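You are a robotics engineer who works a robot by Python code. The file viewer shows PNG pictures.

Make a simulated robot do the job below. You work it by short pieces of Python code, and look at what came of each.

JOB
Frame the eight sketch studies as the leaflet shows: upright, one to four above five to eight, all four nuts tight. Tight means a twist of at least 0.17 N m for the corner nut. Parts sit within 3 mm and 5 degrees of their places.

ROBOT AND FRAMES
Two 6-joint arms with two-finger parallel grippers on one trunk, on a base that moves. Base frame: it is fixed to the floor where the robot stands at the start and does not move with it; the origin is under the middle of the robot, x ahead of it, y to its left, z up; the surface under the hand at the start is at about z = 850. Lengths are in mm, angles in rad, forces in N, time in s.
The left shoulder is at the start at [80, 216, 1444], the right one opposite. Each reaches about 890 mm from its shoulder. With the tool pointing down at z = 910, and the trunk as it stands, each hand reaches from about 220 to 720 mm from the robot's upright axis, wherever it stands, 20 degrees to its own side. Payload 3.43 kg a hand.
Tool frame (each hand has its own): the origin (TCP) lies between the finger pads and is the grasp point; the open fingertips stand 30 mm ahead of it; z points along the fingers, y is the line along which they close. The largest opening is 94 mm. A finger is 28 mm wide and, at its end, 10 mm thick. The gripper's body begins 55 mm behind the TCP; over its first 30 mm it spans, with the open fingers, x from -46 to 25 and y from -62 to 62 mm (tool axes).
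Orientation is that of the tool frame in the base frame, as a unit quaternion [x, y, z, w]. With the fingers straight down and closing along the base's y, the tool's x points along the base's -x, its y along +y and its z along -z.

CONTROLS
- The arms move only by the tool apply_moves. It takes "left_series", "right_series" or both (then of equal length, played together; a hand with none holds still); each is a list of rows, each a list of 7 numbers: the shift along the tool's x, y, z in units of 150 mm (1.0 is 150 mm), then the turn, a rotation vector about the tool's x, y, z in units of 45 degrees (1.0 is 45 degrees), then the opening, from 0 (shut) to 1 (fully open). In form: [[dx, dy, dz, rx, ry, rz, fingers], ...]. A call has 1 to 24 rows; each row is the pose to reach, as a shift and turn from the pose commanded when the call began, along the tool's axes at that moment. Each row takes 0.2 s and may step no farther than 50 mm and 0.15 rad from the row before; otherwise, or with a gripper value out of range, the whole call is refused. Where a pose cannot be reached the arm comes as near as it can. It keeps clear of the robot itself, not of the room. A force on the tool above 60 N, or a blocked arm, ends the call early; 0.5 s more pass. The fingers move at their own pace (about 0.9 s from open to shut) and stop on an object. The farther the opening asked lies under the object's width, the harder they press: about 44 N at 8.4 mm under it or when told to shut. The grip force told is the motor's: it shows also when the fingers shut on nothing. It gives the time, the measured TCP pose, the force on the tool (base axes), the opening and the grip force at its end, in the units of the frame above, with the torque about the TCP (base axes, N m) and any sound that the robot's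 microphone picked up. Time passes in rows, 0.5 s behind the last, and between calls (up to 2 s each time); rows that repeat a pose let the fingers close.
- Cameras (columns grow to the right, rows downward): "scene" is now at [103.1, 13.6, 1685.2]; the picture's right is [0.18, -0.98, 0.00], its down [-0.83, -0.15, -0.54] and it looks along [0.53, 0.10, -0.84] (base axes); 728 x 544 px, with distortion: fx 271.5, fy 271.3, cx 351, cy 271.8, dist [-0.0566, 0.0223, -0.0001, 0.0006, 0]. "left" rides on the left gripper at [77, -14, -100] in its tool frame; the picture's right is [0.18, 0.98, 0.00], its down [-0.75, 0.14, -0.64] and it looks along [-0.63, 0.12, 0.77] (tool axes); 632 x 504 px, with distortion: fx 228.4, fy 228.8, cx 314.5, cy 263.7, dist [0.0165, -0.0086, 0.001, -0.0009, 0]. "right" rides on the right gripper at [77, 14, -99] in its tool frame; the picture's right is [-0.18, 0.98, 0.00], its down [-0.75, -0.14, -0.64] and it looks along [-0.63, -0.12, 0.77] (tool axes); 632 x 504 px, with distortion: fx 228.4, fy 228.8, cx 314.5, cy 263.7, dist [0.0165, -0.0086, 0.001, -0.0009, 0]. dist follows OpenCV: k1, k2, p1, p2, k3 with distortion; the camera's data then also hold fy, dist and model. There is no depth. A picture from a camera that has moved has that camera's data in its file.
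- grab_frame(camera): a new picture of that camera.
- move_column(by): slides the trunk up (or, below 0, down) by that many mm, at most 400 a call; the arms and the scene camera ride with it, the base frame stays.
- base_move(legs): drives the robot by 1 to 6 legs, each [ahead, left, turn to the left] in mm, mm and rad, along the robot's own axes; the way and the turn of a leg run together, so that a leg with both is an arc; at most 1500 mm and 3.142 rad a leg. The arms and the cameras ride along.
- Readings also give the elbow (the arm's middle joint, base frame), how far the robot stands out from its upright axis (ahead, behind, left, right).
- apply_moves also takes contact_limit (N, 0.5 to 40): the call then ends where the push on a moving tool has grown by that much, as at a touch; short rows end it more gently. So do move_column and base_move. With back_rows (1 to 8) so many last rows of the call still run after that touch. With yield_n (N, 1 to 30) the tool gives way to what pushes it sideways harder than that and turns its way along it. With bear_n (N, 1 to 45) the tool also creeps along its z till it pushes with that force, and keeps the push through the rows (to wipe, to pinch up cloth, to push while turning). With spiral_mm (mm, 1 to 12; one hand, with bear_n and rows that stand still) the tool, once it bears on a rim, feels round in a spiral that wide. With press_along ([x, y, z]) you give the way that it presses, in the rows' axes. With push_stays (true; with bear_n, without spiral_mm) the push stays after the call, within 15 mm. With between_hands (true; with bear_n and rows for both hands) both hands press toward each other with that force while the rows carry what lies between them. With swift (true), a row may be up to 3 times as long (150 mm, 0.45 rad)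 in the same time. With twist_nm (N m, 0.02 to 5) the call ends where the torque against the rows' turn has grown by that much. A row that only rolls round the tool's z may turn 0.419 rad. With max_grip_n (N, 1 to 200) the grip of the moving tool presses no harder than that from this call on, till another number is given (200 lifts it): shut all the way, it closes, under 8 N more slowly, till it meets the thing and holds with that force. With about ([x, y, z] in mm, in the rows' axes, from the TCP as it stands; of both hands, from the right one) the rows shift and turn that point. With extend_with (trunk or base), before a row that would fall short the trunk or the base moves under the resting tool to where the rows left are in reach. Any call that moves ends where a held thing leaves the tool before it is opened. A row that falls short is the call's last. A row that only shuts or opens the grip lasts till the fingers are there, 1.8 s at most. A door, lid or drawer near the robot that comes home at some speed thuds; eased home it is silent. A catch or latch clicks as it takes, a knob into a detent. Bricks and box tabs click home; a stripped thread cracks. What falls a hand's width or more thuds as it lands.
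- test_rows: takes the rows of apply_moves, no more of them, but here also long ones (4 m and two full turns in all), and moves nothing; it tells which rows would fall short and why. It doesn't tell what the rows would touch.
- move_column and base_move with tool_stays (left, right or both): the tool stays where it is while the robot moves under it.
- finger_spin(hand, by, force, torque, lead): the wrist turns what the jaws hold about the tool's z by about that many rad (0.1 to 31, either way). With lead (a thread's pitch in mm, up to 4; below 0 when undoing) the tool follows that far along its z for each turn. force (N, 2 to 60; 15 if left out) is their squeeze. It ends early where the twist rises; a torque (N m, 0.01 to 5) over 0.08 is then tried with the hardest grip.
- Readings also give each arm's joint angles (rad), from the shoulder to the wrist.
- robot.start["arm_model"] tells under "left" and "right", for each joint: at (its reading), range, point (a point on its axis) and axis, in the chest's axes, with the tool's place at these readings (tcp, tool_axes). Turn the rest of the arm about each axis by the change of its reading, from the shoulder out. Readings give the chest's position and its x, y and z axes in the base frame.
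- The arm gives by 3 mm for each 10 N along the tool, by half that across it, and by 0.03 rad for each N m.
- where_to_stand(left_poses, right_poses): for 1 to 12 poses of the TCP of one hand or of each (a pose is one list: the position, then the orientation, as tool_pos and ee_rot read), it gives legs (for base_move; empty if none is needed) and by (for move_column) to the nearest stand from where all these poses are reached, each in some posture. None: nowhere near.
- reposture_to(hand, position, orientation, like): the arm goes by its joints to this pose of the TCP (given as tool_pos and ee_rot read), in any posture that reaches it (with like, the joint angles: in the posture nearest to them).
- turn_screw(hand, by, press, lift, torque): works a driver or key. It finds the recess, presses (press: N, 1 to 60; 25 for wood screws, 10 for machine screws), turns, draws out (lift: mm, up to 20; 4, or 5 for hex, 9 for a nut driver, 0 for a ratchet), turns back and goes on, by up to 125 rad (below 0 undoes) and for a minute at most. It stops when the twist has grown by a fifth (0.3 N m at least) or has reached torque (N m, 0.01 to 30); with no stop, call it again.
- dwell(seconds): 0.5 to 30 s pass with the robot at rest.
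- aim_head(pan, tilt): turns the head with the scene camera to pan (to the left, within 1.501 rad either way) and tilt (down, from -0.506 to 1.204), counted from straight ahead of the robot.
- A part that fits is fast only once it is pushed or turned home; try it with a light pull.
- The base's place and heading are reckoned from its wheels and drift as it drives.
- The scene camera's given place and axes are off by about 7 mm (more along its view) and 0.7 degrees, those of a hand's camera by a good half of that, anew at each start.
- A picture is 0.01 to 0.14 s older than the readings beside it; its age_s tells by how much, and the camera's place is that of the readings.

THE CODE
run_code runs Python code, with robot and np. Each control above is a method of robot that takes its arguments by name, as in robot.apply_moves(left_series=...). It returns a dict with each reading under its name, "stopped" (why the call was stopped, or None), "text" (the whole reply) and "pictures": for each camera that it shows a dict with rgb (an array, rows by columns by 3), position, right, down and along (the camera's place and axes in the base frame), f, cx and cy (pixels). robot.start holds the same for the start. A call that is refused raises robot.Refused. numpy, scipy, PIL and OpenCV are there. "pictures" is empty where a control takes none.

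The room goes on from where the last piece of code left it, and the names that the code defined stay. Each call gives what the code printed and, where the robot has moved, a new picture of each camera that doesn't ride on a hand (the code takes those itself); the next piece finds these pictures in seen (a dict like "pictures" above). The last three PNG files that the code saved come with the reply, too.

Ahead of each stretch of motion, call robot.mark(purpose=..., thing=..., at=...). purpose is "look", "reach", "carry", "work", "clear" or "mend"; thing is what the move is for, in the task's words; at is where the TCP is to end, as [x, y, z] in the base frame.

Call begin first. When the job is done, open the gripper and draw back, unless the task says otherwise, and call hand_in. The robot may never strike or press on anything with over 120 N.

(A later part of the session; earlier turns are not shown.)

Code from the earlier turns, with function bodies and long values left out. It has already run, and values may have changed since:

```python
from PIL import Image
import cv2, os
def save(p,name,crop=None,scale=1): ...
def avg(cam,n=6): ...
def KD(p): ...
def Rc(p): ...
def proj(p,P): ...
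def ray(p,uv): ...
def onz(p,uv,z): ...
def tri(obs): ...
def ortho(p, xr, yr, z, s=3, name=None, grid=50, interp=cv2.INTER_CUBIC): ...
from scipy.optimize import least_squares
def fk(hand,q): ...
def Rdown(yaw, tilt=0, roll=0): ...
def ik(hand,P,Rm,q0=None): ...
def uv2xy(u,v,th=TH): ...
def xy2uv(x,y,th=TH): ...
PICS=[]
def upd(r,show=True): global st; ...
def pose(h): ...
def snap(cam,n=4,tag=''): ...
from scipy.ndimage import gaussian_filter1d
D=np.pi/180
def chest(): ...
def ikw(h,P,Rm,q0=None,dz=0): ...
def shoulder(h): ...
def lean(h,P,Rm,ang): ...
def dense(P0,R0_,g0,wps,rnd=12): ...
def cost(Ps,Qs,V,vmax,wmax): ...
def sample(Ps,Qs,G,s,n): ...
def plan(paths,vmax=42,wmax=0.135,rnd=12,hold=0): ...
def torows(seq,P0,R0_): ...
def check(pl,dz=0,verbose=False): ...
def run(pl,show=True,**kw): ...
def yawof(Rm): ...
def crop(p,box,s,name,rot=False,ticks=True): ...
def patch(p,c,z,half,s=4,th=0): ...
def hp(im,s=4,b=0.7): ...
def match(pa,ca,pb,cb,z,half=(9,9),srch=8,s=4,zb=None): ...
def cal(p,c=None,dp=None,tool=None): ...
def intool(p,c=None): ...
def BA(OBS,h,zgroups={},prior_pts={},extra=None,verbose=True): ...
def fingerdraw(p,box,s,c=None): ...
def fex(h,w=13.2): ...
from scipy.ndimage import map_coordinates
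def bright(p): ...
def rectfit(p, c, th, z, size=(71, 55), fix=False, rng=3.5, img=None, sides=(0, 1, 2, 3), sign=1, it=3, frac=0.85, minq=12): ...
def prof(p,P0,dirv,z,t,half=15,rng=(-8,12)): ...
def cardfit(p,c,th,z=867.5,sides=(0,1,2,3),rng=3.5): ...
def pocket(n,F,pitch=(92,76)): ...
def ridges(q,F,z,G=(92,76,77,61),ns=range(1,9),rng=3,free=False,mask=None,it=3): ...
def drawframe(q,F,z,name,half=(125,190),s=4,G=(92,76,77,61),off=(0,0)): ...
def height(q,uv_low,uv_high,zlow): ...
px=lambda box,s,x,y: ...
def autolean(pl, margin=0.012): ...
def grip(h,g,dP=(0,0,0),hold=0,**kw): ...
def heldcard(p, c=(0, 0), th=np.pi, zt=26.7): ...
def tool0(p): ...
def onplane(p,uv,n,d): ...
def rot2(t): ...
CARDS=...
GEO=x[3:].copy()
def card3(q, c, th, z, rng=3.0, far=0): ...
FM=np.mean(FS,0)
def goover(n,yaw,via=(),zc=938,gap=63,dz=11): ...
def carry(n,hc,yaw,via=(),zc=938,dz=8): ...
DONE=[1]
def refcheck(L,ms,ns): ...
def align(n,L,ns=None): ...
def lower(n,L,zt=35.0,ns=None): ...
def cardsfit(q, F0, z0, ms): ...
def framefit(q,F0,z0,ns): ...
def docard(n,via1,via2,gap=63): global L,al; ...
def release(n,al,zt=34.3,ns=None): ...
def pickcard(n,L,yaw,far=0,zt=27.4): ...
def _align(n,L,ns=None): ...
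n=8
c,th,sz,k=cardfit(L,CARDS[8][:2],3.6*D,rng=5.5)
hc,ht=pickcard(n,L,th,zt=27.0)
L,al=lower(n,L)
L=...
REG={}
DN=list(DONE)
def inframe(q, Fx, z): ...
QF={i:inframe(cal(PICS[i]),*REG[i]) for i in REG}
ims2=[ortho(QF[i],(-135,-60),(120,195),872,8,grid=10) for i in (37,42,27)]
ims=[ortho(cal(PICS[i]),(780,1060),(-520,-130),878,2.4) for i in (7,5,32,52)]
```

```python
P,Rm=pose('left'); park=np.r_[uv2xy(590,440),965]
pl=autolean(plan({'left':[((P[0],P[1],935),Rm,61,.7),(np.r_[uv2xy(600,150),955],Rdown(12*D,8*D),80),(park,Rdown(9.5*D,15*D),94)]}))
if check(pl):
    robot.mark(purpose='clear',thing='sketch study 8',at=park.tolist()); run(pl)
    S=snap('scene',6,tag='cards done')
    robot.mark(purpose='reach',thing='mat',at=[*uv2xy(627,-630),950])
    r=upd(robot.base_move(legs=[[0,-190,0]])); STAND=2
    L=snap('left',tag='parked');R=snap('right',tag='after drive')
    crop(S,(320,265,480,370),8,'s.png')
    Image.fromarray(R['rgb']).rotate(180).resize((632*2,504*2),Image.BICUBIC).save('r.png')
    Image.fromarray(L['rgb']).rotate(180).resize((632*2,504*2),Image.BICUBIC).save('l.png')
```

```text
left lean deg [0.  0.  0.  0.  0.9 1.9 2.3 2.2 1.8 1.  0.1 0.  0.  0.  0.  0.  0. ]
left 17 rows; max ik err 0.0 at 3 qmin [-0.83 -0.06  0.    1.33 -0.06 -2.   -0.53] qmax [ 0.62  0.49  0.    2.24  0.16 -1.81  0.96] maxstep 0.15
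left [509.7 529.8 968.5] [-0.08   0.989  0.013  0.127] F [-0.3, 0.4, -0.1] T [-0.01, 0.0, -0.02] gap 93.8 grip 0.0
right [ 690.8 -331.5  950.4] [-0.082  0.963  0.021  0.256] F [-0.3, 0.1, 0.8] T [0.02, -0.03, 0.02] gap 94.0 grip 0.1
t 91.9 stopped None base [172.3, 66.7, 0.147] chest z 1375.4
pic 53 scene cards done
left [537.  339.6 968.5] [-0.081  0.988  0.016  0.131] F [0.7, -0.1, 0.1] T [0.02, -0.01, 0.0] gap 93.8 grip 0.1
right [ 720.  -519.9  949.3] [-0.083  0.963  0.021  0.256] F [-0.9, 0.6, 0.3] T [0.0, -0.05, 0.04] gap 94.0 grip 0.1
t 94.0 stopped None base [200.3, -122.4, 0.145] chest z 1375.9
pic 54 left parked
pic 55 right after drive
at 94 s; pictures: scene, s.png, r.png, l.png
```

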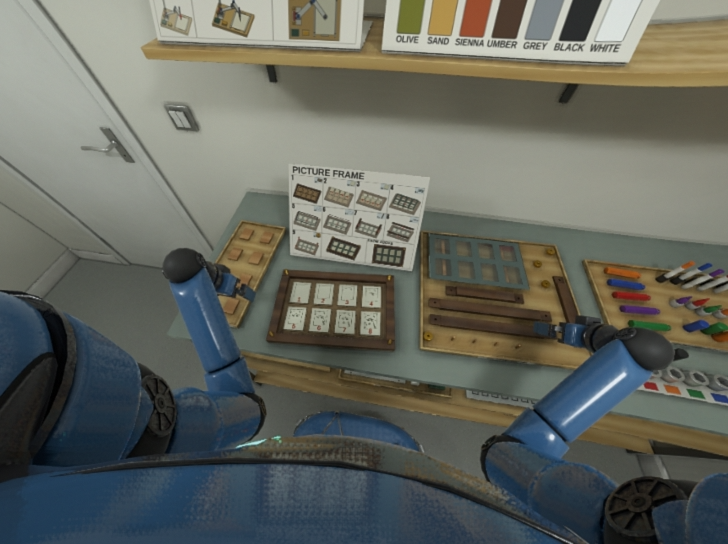

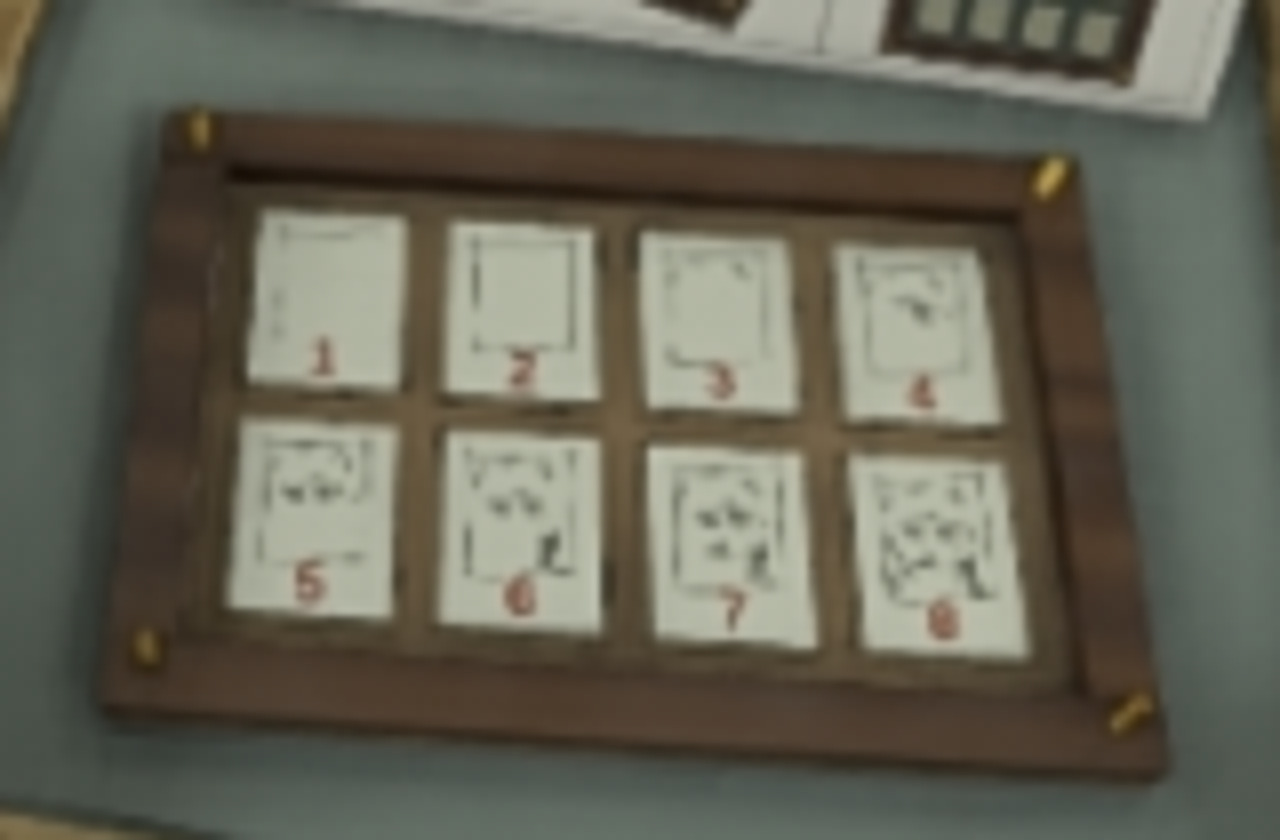

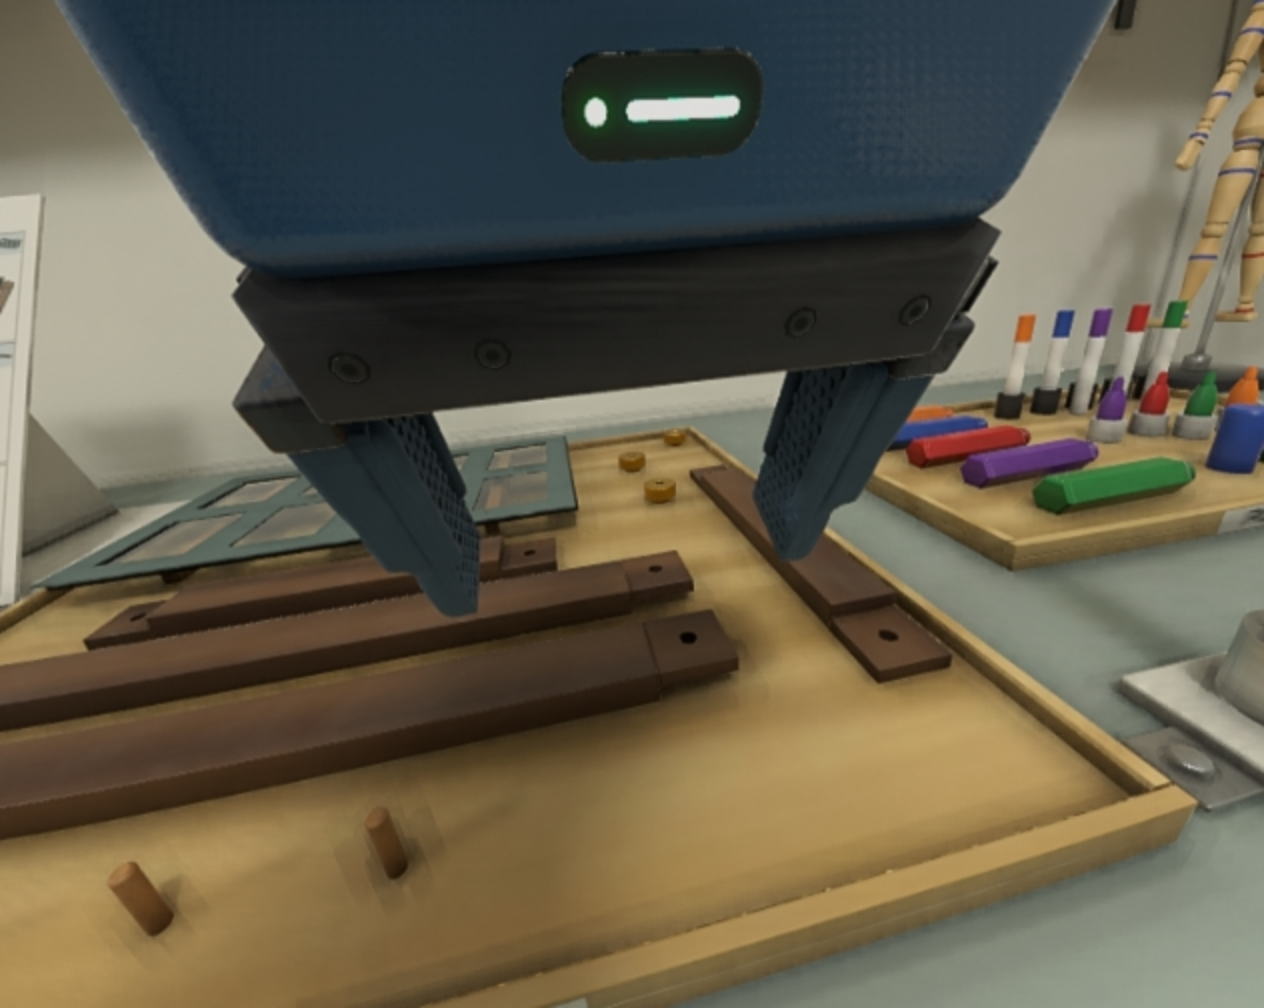

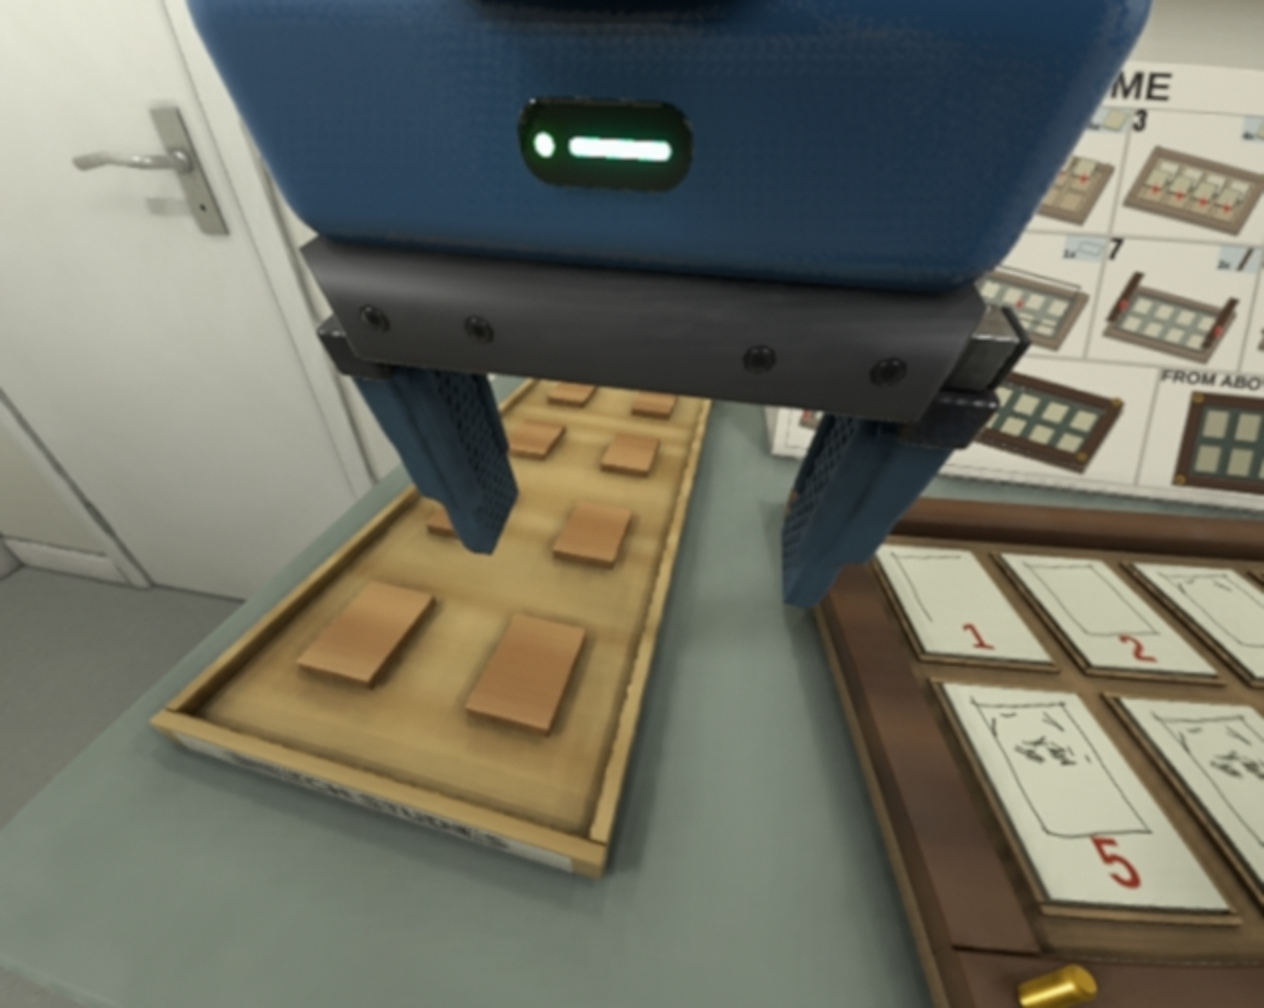

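```python
o=cardsfit(cal(L),FM,FM[3],DONE); print(o,o[0][2]/D)
FM=np.r_[o[0],o[1]-.4]
print(shoulder('right'))
MAT=np.array([940,-306,10*D]); gp=MAT[:2]+rot2(MAT[2])@[-30,0]
pl=autolean(plan({'right':[((830,-400,960),Rdown(10*D,10*D),60),((gp[0]-15,gp[1],948),Rdown(10*D),44)]}))
if check(pl):
    robot.mark(purpose='reach',thing='mat',at=[*gp,906]); run(pl)
    R=snap('right',6,tag='over mat')
    Image.fromarray(R['rgb']).rotate(180).resize((632*2,504*2),Image.BICUBIC).save('r.png')
    ortho(cal(R),(770,1060),(-520,-110),878,3.6,'l.png');
```

```text
(array([6.32223797e+02, 8.31893488e+01, 2.64125235e-01]), np.float64(860.4678133988897), [1, 2, 3, 5, 6], array([ 0.3, -0.3, -0.1,  0.2, -0. ,  0.1, -0.1,  0.3,  0. , -0.1,  0.1,
        0. , -0.3, -0. ,  0.2, -0. ])) 15.133261255936112
[ 309.41113 -326.66211 1375.51737]
right 8 rows; max ik err 0.0 at 4 qmin [ 0.13  0.13  0.    1.04 -0.   -1.83 -0.62] qmax [ 0.68  0.72  0.    1.91  0.3  -1.66 -0.15] maxstep 0.19
left [537.4 342.1 967.5] [-0.082  0.988  0.016  0.131] F [0.3, 0.3, 0.2] T [0.0, -0.01, 0.0] gap 93.8 grip 0.2
right [ 895.4 -310.1  949.8] [-0.085  0.996 -0.003 -0.001] F [-0.1, 0.4, 0.2] T [0.03, -0.02, 0.0] gap 44.0 grip 0.0
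t 96.2 stopped None base [200.2, -122.1, 0.147] chest z 1375.5
pic 56 right over mat
at 96 s; pictures: scene, r.png, l.png
```

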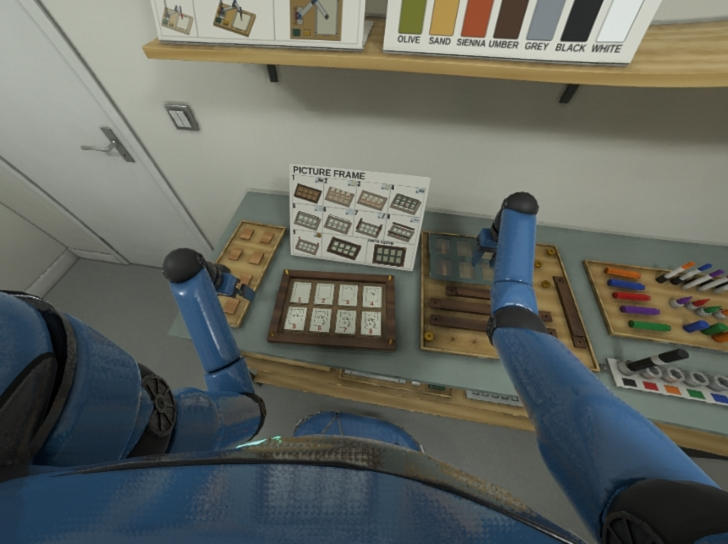

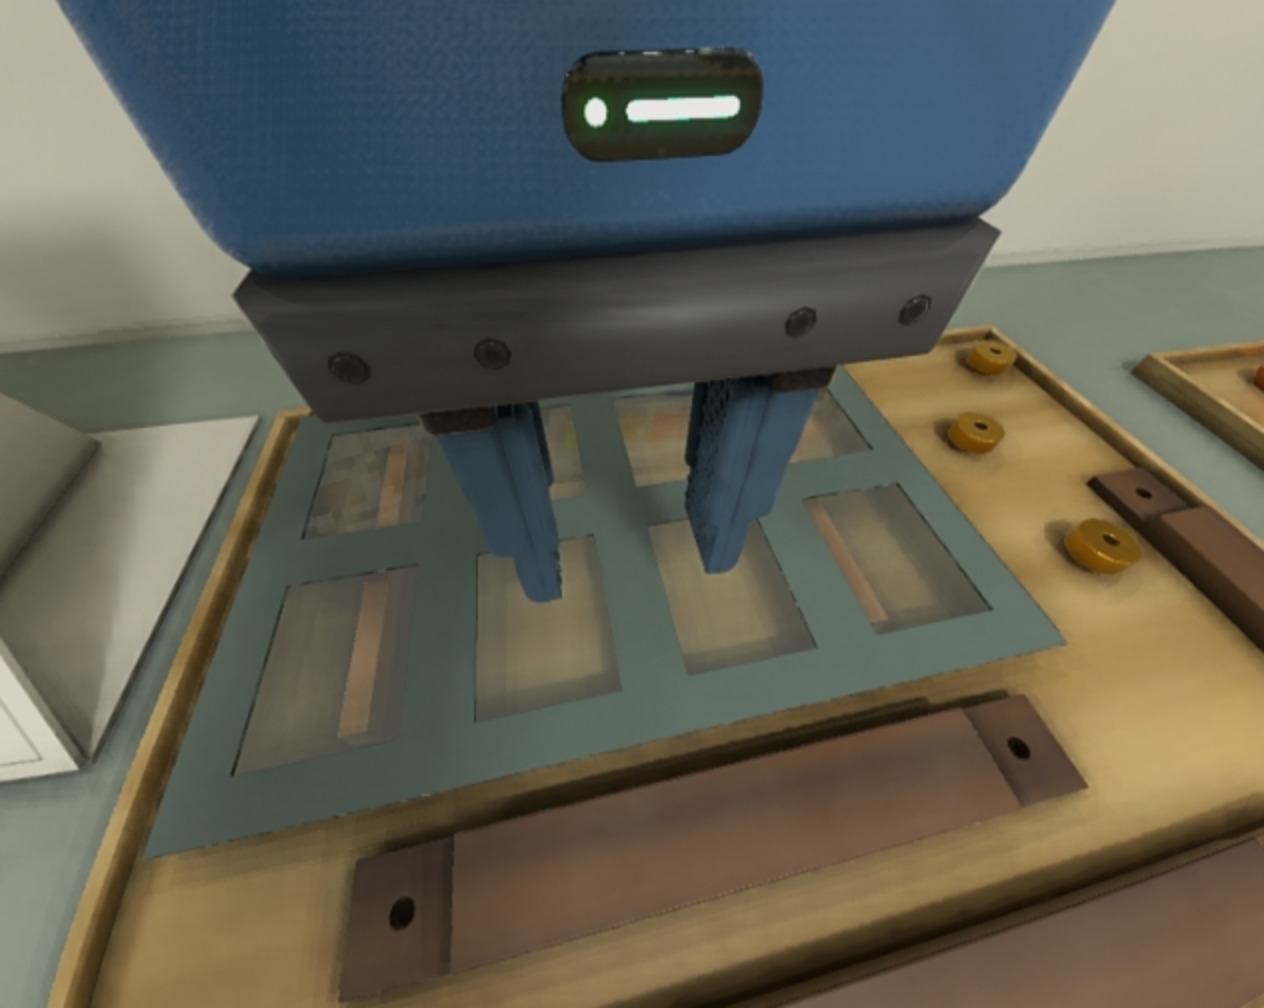

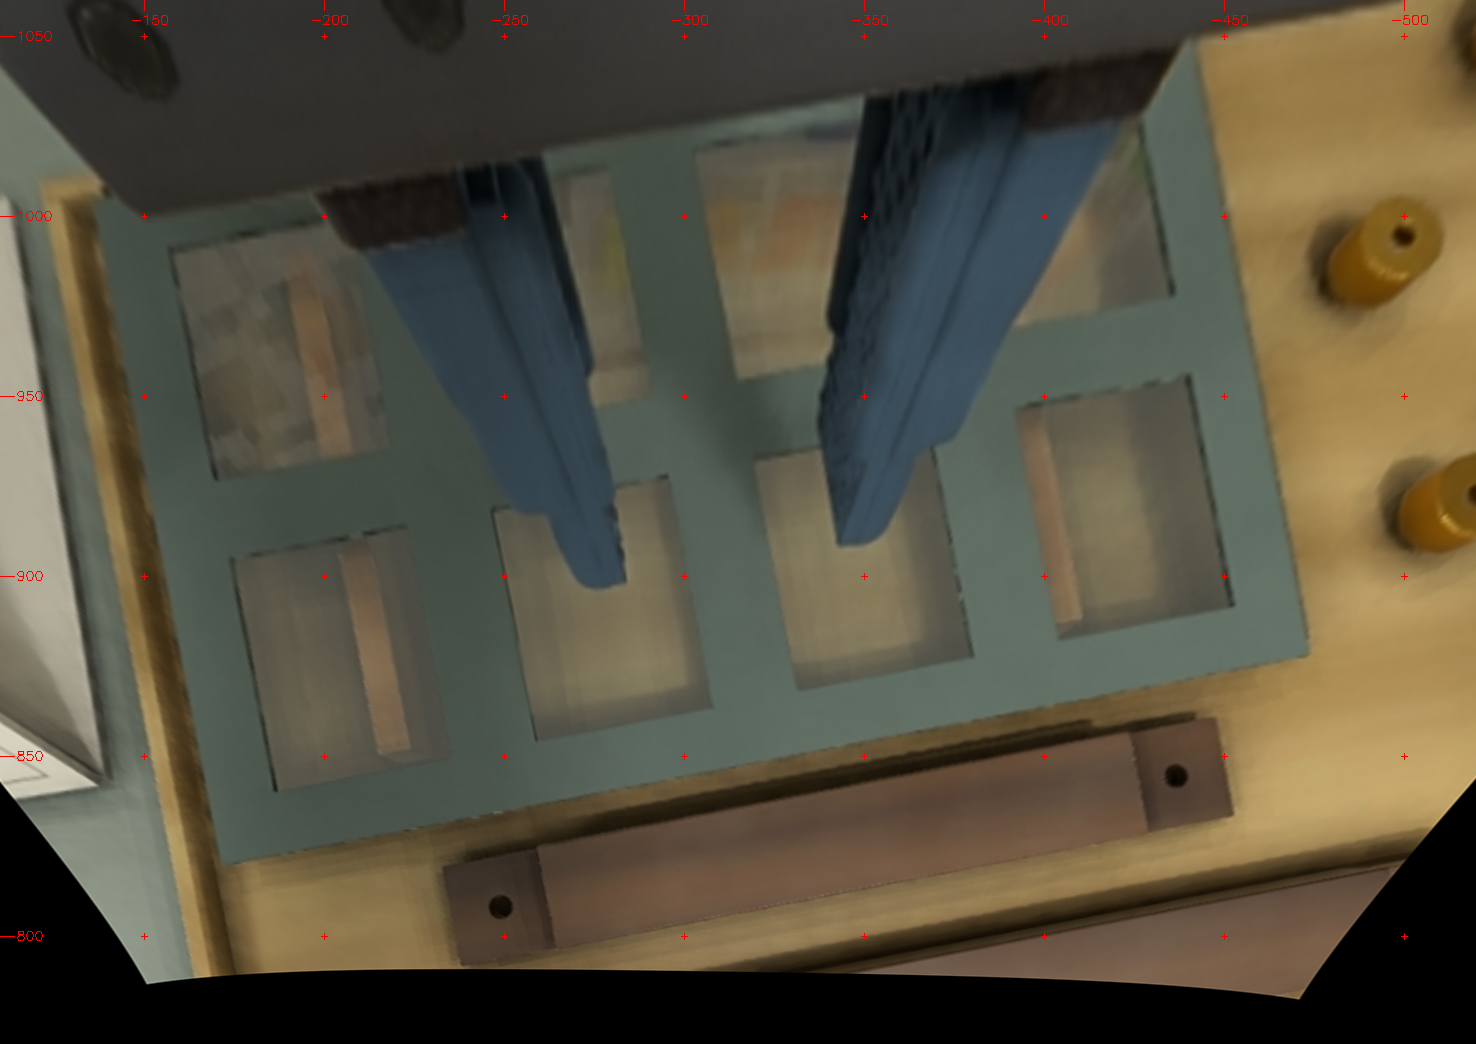

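```python
def edgepts(q,img,z,X,segs,rng=3,minq=4,step=6,sig=4,peak=False):
    # segs: (p0,p1,normal) in the part's axes; the feature rises along the normal
    M=rot2(X[2]);out=[]
    d=np.arange(-rng-.5,rng+.51,.1)
    for k,(p0,p1,n) in enumerate(segs):
        p0,p1,n=map(lambda v:np.array(v,float),(p0,p1,n)); ln=np.linalg.norm(p1-p0); t=(p1-p0)/ln
        for s in np.arange(step/2,ln,step):
            Q=p0+t*s+n*d[:,None]; v=0
            for o in (-1.5,0,1.5):
                uv=proj(q,np.c_[X[:2]+(Q+t*o)@M.T,np.full(len(d),z)])
                v=v+map_coordinates(img,[uv[:,1],uv[:,0]],order=1,cval=np.nan)/3
            if np.isnan(v).any(): continue
            g=gaussian_filter1d(v,sig,order=1,mode='nearest')*10; j=g.argmax()
            if 4<j<len(d)-5 and g[j]>minq:
                w=np.clip(g-.6*g[j],0,None)*(abs(d-d[j])<1.5); out.append((k,X[:2]+M@(p0+t*s+n*(w@d)/w.sum()),g[j]))
    return out
def handmask(p,gap=None):
    # pixels that show the gripper itself
    q=intool(p); g=(p['gap'] if gap is None else gap)/2; m=np.zeros((504,632),np.uint8)
    for sg in (-1,1):
        for (t,z0,z1) in ((10.5,0,33),(15,-60,6)):
            pts=[[x,sg*(g+y),z] for x in (-15,15) for y in (-.5,t) for z in (z0,z1)]
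            cv2.fillConvexPoly(m,cv2.convexHull(proj(q,np.array(pts)).round().astype(np.int32)),1)
    body=[(174,292),(455,322),(473,330),(483,382),(535,504),(55,504),(118,400),(140,360),(115,330),(132,295),(150,277)] if p['cam']=='left' else [(164,324),(473,291),(482,277),(516,298),(515,365),(545,390),(600,504),(75,504),(125,410),(130,385),(145,335)]
    cv2.fillPoly(m,[np.array(body,np.int32)],1)
    return cv2.dilate(m,np.ones((3,3),np.uint8))>0
def feat(p,w,mask=True):
    a=p['rgb'].astype(float)@np.array(w,float)
    if mask and p['cam']!='scene': a[handmask(p)]=np.nan
    return a
def matsegs(y):
    pa,pb,wa,wb,A,B=y; S_=[]
    for i in (.5,-.5):
        for j in (1.5,.5,-.5,-1.5):
            c=np.array([i*pa,j*pb]);u=wa/2;v=wb/2
            S_+=[(c+[u,-v+3],c+[u,v-3],(-1,0)),(c+[-u,-v+3],c+[-u,v-3],(1,0)),(c+[-u+3,v],c+[u-3,v],(0,-1)),(c+[-u+3,-v],c+[u-3,-v],(0,1))]
    S_+=[((A/2,-B/2+3),(A/2,B/2-3),(1,0)),((-A/2,-B/2+3),(-A/2,B/2-3),(-1,0)),((-A/2+3,B/2),(A/2-3,B/2),(0,1)),((-A/2+3,-B/2),(A/2-3,-B/2),(0,-1))]
    return S_
def modelfit(q,img,X,z,segf,y,free=(),fitz=True,rngs=(4,2.5,2),minq=4,use=None,fs=.3,step=6,sig=4):
    X=np.array(X,float);y=np.array(y,float);cp=q['position'];free=list(free);z0=z
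    for rng in rngs:
        sg=segf(y); ids=list(range(len(sg))) if use is None else list(use)
        E=edgepts(q,img,z,X,[sg[k] for k in ids],rng,minq,step,sig); ks=np.array([ids[e[0]] for e in E]);Q=np.array([e[1] for e in E])
        def f(v):
            yy=y.copy();yy[free]=v[4:]; sg=segf(yy); P0=np.array([s[0] for s in sg],float)[ks];N=np.array([s[2] for s in sg],float)[ks]
            W=cp[:2]+(Q-cp[:2])*(cp[2]-v[3])/(cp[2]-z)
            return np.r_[(((W-v[:2])@rot2(v[2])-P0)*N).sum(1),(v[3]-z0)*(.05 if fitz else 100),(v[4:]-y[free])*.02,(v[:2]-X[:2])*.005]
        s=least_squares(f,np.r_[X,z,y[free]],loss='cauchy',f_scale=fs); X=s.x[:3];z=s.x[3];y[free]=s.x[4:]
    r=s.fun[:len(E)]
    info={int(k):(int((ks==k).sum()),round(float(np.median(r[ks==k])),2)) for k in np.unique(ks)}
    return X,z,y,info,float(np.median(abs(r)))
MG=np.array([GEO[0],GEO[1],65,49,188,306.])
img=feat(R,(1,-1,0))
X,z,y,info,e=modelfit(cal(R),img,(940,-305,10.9*D),878,matsegs,MG,free=(0,2,3,4,5),minq=3)
print(X,X[2]/D,z,y,e);print(info)
m=R['rgb'].copy();m[handmask(R)]//=2; Image.fromarray(m).save('s.png')
```

```text
[ 9.40394923e+02 -3.05040178e+02  1.90874604e-01] 10.936309235663256 878.9965629648193 [ 87.39600196  73.29140494  64.8578194   49.22845163 187.009071
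 306.93024759] 0.07862897600097796
{1: (6, 0.09), 2: (9, -0.21), 3: (5, -0.07), 5: (1, 0.15), 7: (9, -0.17), 9: (2, -0.27), 10: (9, 0.0), 13: (5, -0.06), 15: (5, 0.18), 16: (4, -0.08), 17: (7, -0.06), 18: (10, -0.03), 19: (10, 0.04), 20: (1, 0.18), 21: (7, -0.02), 22: (9, -0.0), 23: (10, -0.19), 24: (1, -0.12), 25: (7, 0.04), 26: (10, -0.03), 27: (8, 0.05), 28: (7, 0.02), 29: (7, 0.03), 30: (10, 0.18), 31: (10, 0.17), 33: (50, -0.0), 34: (26, -0.01), 35: (27, -0.02)}
at 96 s; pictures: s.png
```

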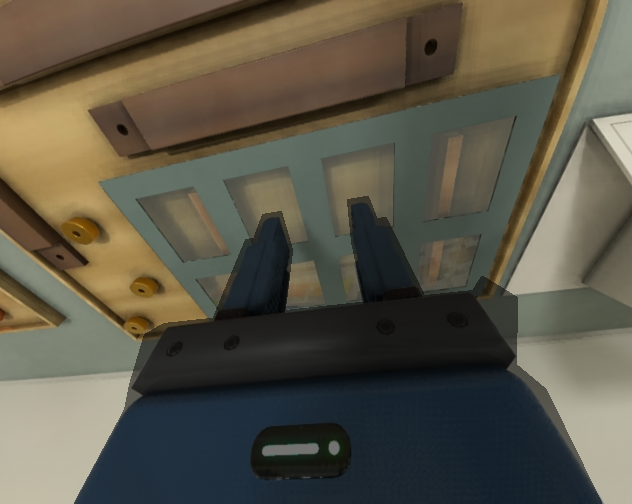

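```python
MG=y.copy(); gp=X[:2]+rot2(X[2])@[-30,0]; tp=np.r_[gp,z+28.0]; Rt=Rdown(X[2])
pl=plan({'right':[(tp+[0,0,14],Rt,42,.7),(tp,Rt,42,.2)]},rnd=4,hold=1)
check(pl); run(pl)
R=snap('right',6,tag='at mat')
def heldmat(p,X0=(30,0,0),zt=28,free=()):
    o=modelfit(tool0(p),feat(p,(1,-1,0)),X0,-zt,matsegs,MG,free=free,minq=3); return o
o=heldmat(R); print(o[0],o[0][2]/D,o[1],o[4])
Image.fromarray(R['rgb']).rotate(180).resize((632*2,504*2),Image.BICUBIC).save('r.png')
```

```text
right 5 rows; max ik err 0.0 at 0 qmin [ 0.13  0.74  0.    0.8  -0.   -1.72 -0.17] qmax [ 0.13  0.79  0.    0.97 -0.   -1.58 -0.16] maxstep 0.13
left [537.2 342.3 967.5] [-0.082  0.988  0.016  0.131] F [-0.1, -0.8, 0.2] T [0.01, 0.01, -0.02] gap 93.8 grip 0.0
right [ 911.8 -309.3  907.8] [-0.095  0.995  0.005  0.002] F [0.2, 0.3, -0.9] T [0.03, 0.0, 0.01] gap 42.1 grip 0.0
t 97.3 stopped None base [200.3, -122.1, 0.147] chest z 1375.5
pic 57 right at mat
[ 2.86317552e+01 -2.27661293e+00  4.05180388e-03] 0.23215126162472496 -28.872518545404937 0.18551682114370038
at 97 s; pictures: scene, r.png
```

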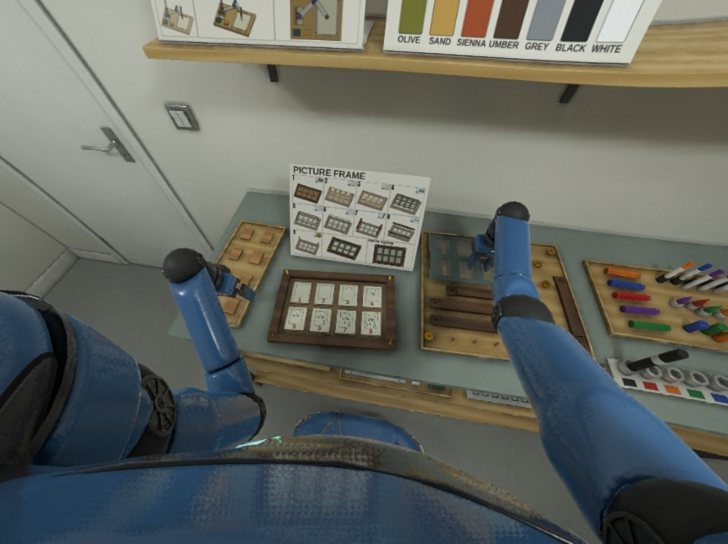

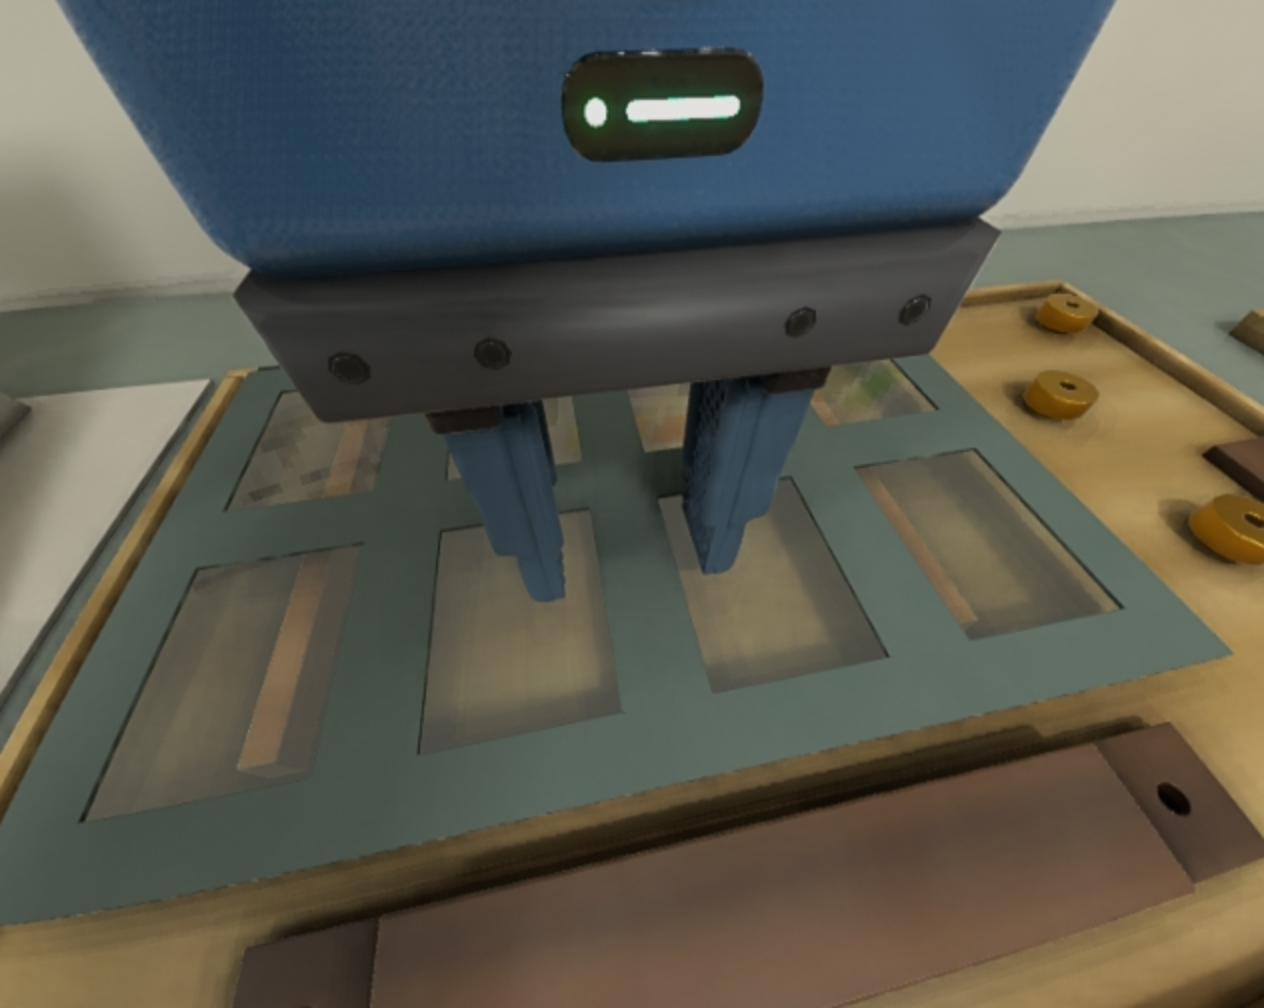

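```python
X,z,y,info,e=modelfit(cal(R),feat(R,(1,-1,0)),X,z,matsegs,MG,minq=3); print(X,X[2]/D,z,e)
gp=X[:2]+rot2(X[2])@[-29,0]; tp=np.r_[gp,z+27.9]; Rt=Rdown(X[2])
run({'right':[(tp,Rt,42),(tp,Rt,42),(tp,Rt,18)]})
R=snap('right',6,tag='grip mat')
o=heldmat(R); print(o[0],o[0][2]/D,o[1],o[4])
X,z,y,info,e=modelfit(cal(R),feat(R,(1,-1,0)),X,z,matsegs,MG,minq=3); print(X,X[2]/D,z,e)
```

```text
[ 9.40209154e+02 -3.04731887e+02  1.92211911e-01] 11.012931270083671 878.8248733283276 0.18070255313505257
left [537.5 342.3 967.4] [-0.082  0.988  0.016  0.131] F [-0.1, -0.4, 1.3] T [-0.01, -0.04, -0.03] gap 93.8 grip 0.0
right [ 912.4 -310.9  906.5] [-0.099  0.995 -0.001 -0.001] F [-0.7, 0.7, -0.9] T [-0.03, -0.01, -0.01] gap 22.9 grip 22.3
t 98.5 stopped None base [200.3, -122.1, 0.147] chest z 1375.4
pic 58 right grip mat
[ 2.84285458e+01  2.82862423e-01 -6.53918922e-03] -0.37466794359702354 -27.795971559392964 0.20768917973313705
[ 9.40194132e+02 -3.05257636e+02  1.92338472e-01] 11.020182702961698 878.7536963106635 0.14837653241469884
at 99 s; pictures: scene
```

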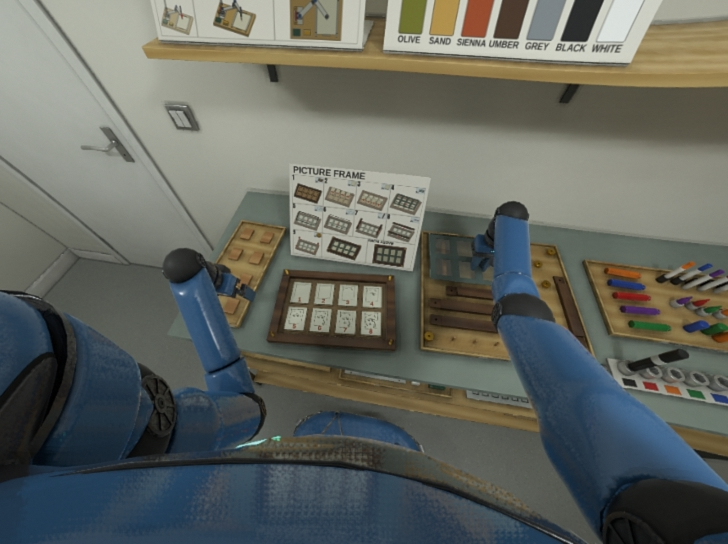

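```python
HM=o[0].copy()
P,Rm=pose('right'); yaw=FM[2]-HM[2]; tp=FM[:2]-rot2(yaw)@HM[:2]
pl=autolean(plan({'right':[(P+[0,0,15],Rm,18,.25),(P+[-10,0,42],Rm,None,.5),(np.r_[uv2xy(650,-440),952],Rdown(12*D),None,.8),(np.r_[uv2xy(612,-300),952],Rdown(13*D),None,.8),(np.r_[tp,950],Rdown(yaw),None,.8),(np.r_[tp,932],Rdown(yaw),None,.4)]},rnd=14))
if check(pl):
    robot.mark(purpose='carry',thing='mat',at=[*tp,895]); run(pl)
    R=snap('right',6,tag='mat over frame'); L=snap('left',6,tag='mat over frame'); S=snap('scene',8)
    o=heldmat(R); print(o[0],o[0][2]/D,o[1],o[4])
    Image.fromarray(R['rgb']).rotate(180).resize((632*2,504*2),Image.BICUBIC).save('r.png')
    crop(S,(410,220,600,370),7,'s.png')
    Image.fromarray(L['rgb']).rotate(180).resize((632*2,504*2),Image.BICUBIC).save('l.png')
```

```text
right lean deg [0.  0.  0.  0.  0.6 2.  3.4 4.9 6.3 7.2 7.7 8.  8.2 8.  7.5 6.9 6.1 5.1
 3.8 2.4 0.9 0.  0. ]
right 23 rows; max ik err 0.0 at 8 qmin [-0.78  0.04  0.    0.8  -0.   -2.01 -0.21] qmax [ 0.15  0.79  0.    2.1   0.   -1.59  0.66] maxstep 0.2
left [537.5 342.1 967.4] [-0.082  0.988  0.016  0.131] F [-0.3, 0.6, -0.9] T [-0.02, 0.01, -0.06] gap 93.8 grip 0.0
right [605.1  76.6 929.9] [-0.134  0.991 -0.001  0.002] F [-0.2, 0.6, -0.9] T [-0.02, 0.04, -0.01] gap 22.8 grip 26.1
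t 103.5 stopped None base [200.3, -122.1, 0.147] chest z 1375.5
pic 59 right mat over frame
pic 60 left mat over frame
pic 61 scene 
[ 2.85121604e+01 -2.02605559e-03 -5.64329655e-03] -0.3233370747828811 -27.837535732869753 0.11130485689176339
at 104 s; pictures: scene, r.png, s.png, l.png
```

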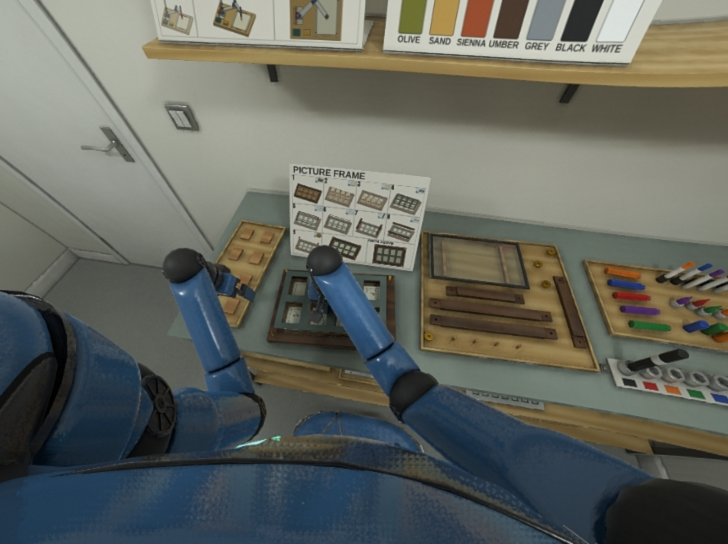

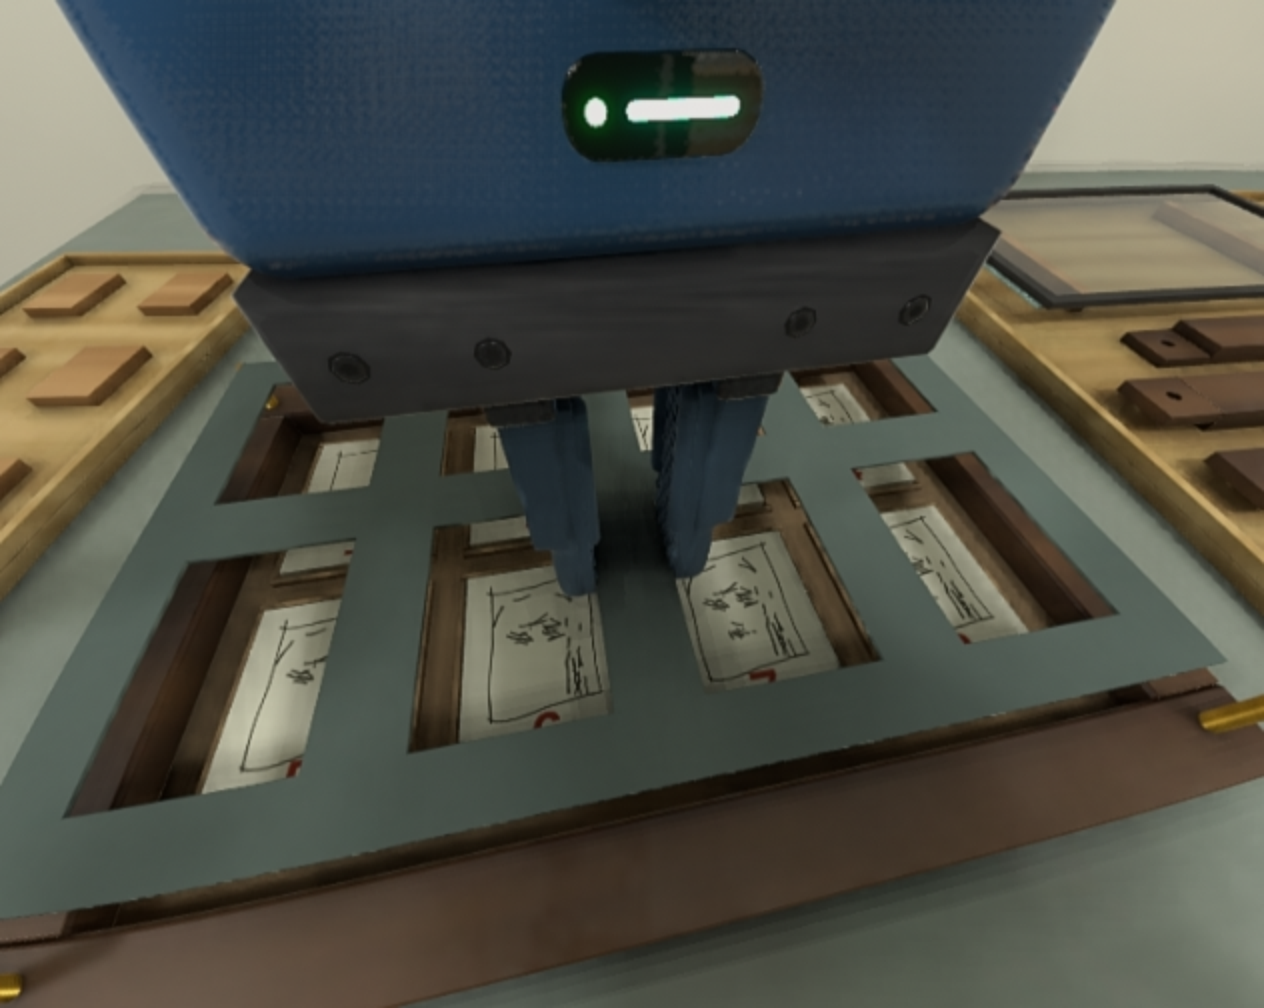

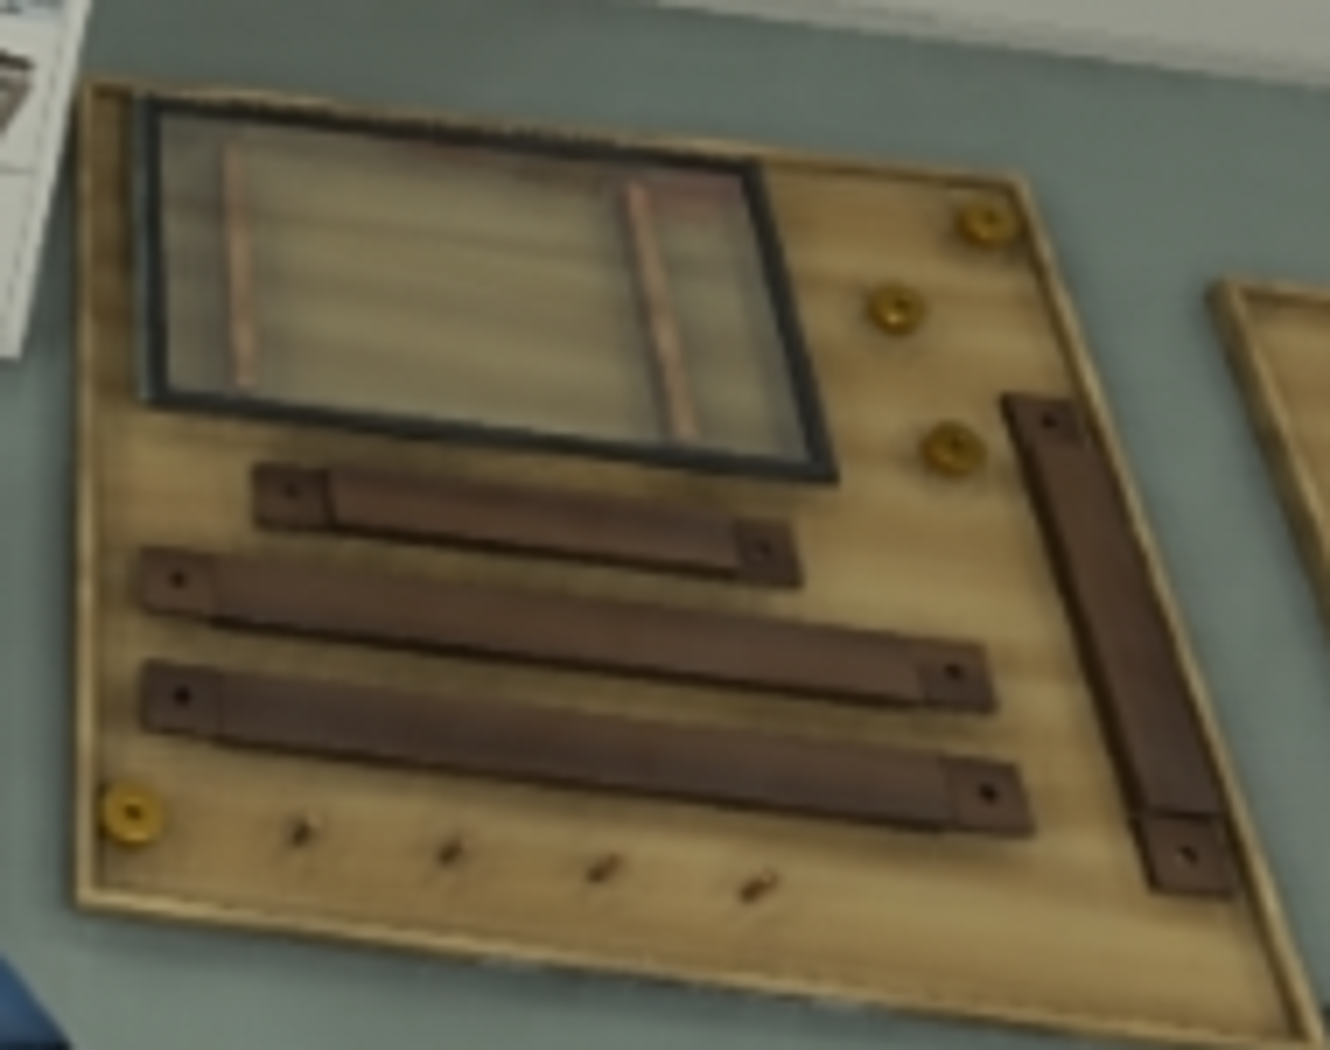

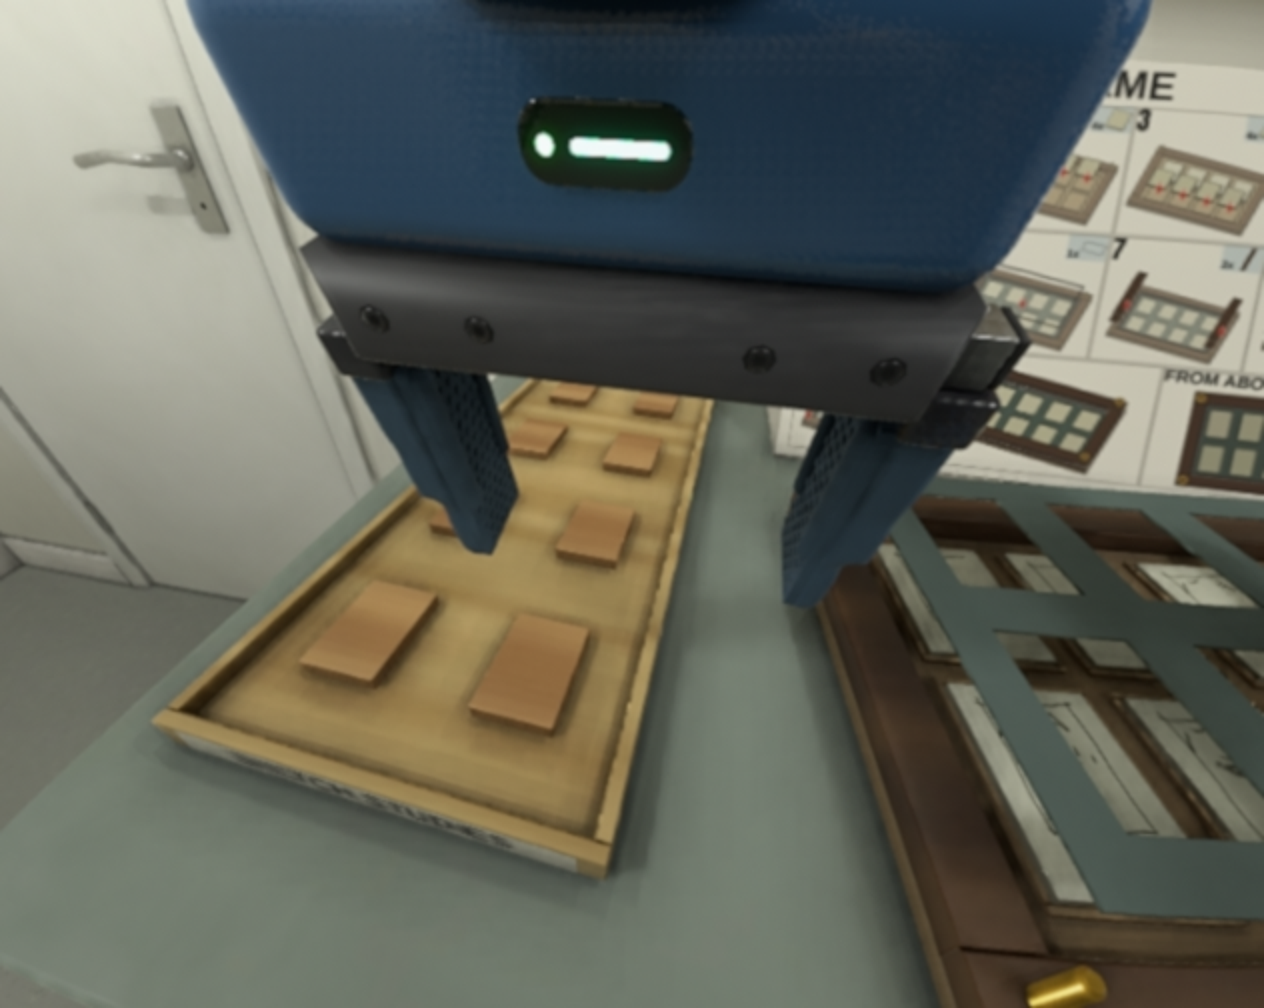

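```python
# frame wall edges from the earlier close pictures, in frame axes
def wallsegs(y):
    ia,ib,oa,ob=y
    return [((-oa,-170),(-oa,170),(1,0)),((oa,-170),(oa,170),(-1,0)),((-112,ob),(112,ob),(0,-1)),((-112,-ob),(112,-ob),(0,1)),
            ((-ia,-148),(-ia,148),(-1,0)),((ia,-148),(ia,148),(1,0)),((-88,ib),(88,ib),(0,1)),((-88,-ib),(88,-ib),(0,-1))]
for i in (37,42,47,52,32,27):
    p=PICS[i]; q=QF[i]; out={}
    for ids,w in (((0,1,2,3),(1,-1,0)),((4,5,6,7),(.4,.4,.2))):
        sg=wallsegs((94.7,154.3,118.7,178))
        E=edgepts(q,feat(p,w),871.8,np.zeros(3),[sg[k] for k in ids],2.5,2.5,6,3)
        for j,k in enumerate(ids):
            v=[e[1][0 if k%4<2 else 1] for e in E if e[0]==j]
            if len(v)>4: out[k]=(round(float(np.median(v)),2),len(v))
    print(i,out)
q=cal(R); 
Image.fromarray(np.vstack([ortho(inframe(q,FM[:3],FM[3]),(-135,10),(-200,200),z_,4,grid=20) for z_ in (871.8,862.3)])).save('l.png')
```

```text
37 {0: (-118.95, 33), 1: (117.6, 15), 2: (178.03, 11), 4: (-95.51, 30), 5: (92.68, 13), 6: (154.92, 5)}
42 {0: (-119.01, 45), 2: (177.86, 21), 3: (-177.34, 14), 4: (-95.48, 43), 6: (154.6, 17), 7: (-154.49, 17)}
47 {0: (-118.84, 47), 2: (176.76, 25), 3: (-177.34, 24), 4: (-95.5, 49), 6: (154.04, 23), 7: (-154.24, 17)}
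52 {0: (-119.16, 35), 1: (117.45, 6), 2: (176.97, 12), 3: (-178.09, 15), 4: (-95.79, 37), 5: (92.81, 5), 6: (153.86, 20)}
32 {1: (118.36, 18), 3: (-177.88, 18), 5: (92.96, 36), 6: (155.0, 5), 7: (-154.63, 11)}
27 {0: (-118.34, 7), 1: (118.82, 44), 2: (177.91, 13), 3: (-178.35, 20), 5: (95.63, 42), 6: (155.1, 16), 7: (-154.8, 17)}
at 104 s; pictures: l.png
```

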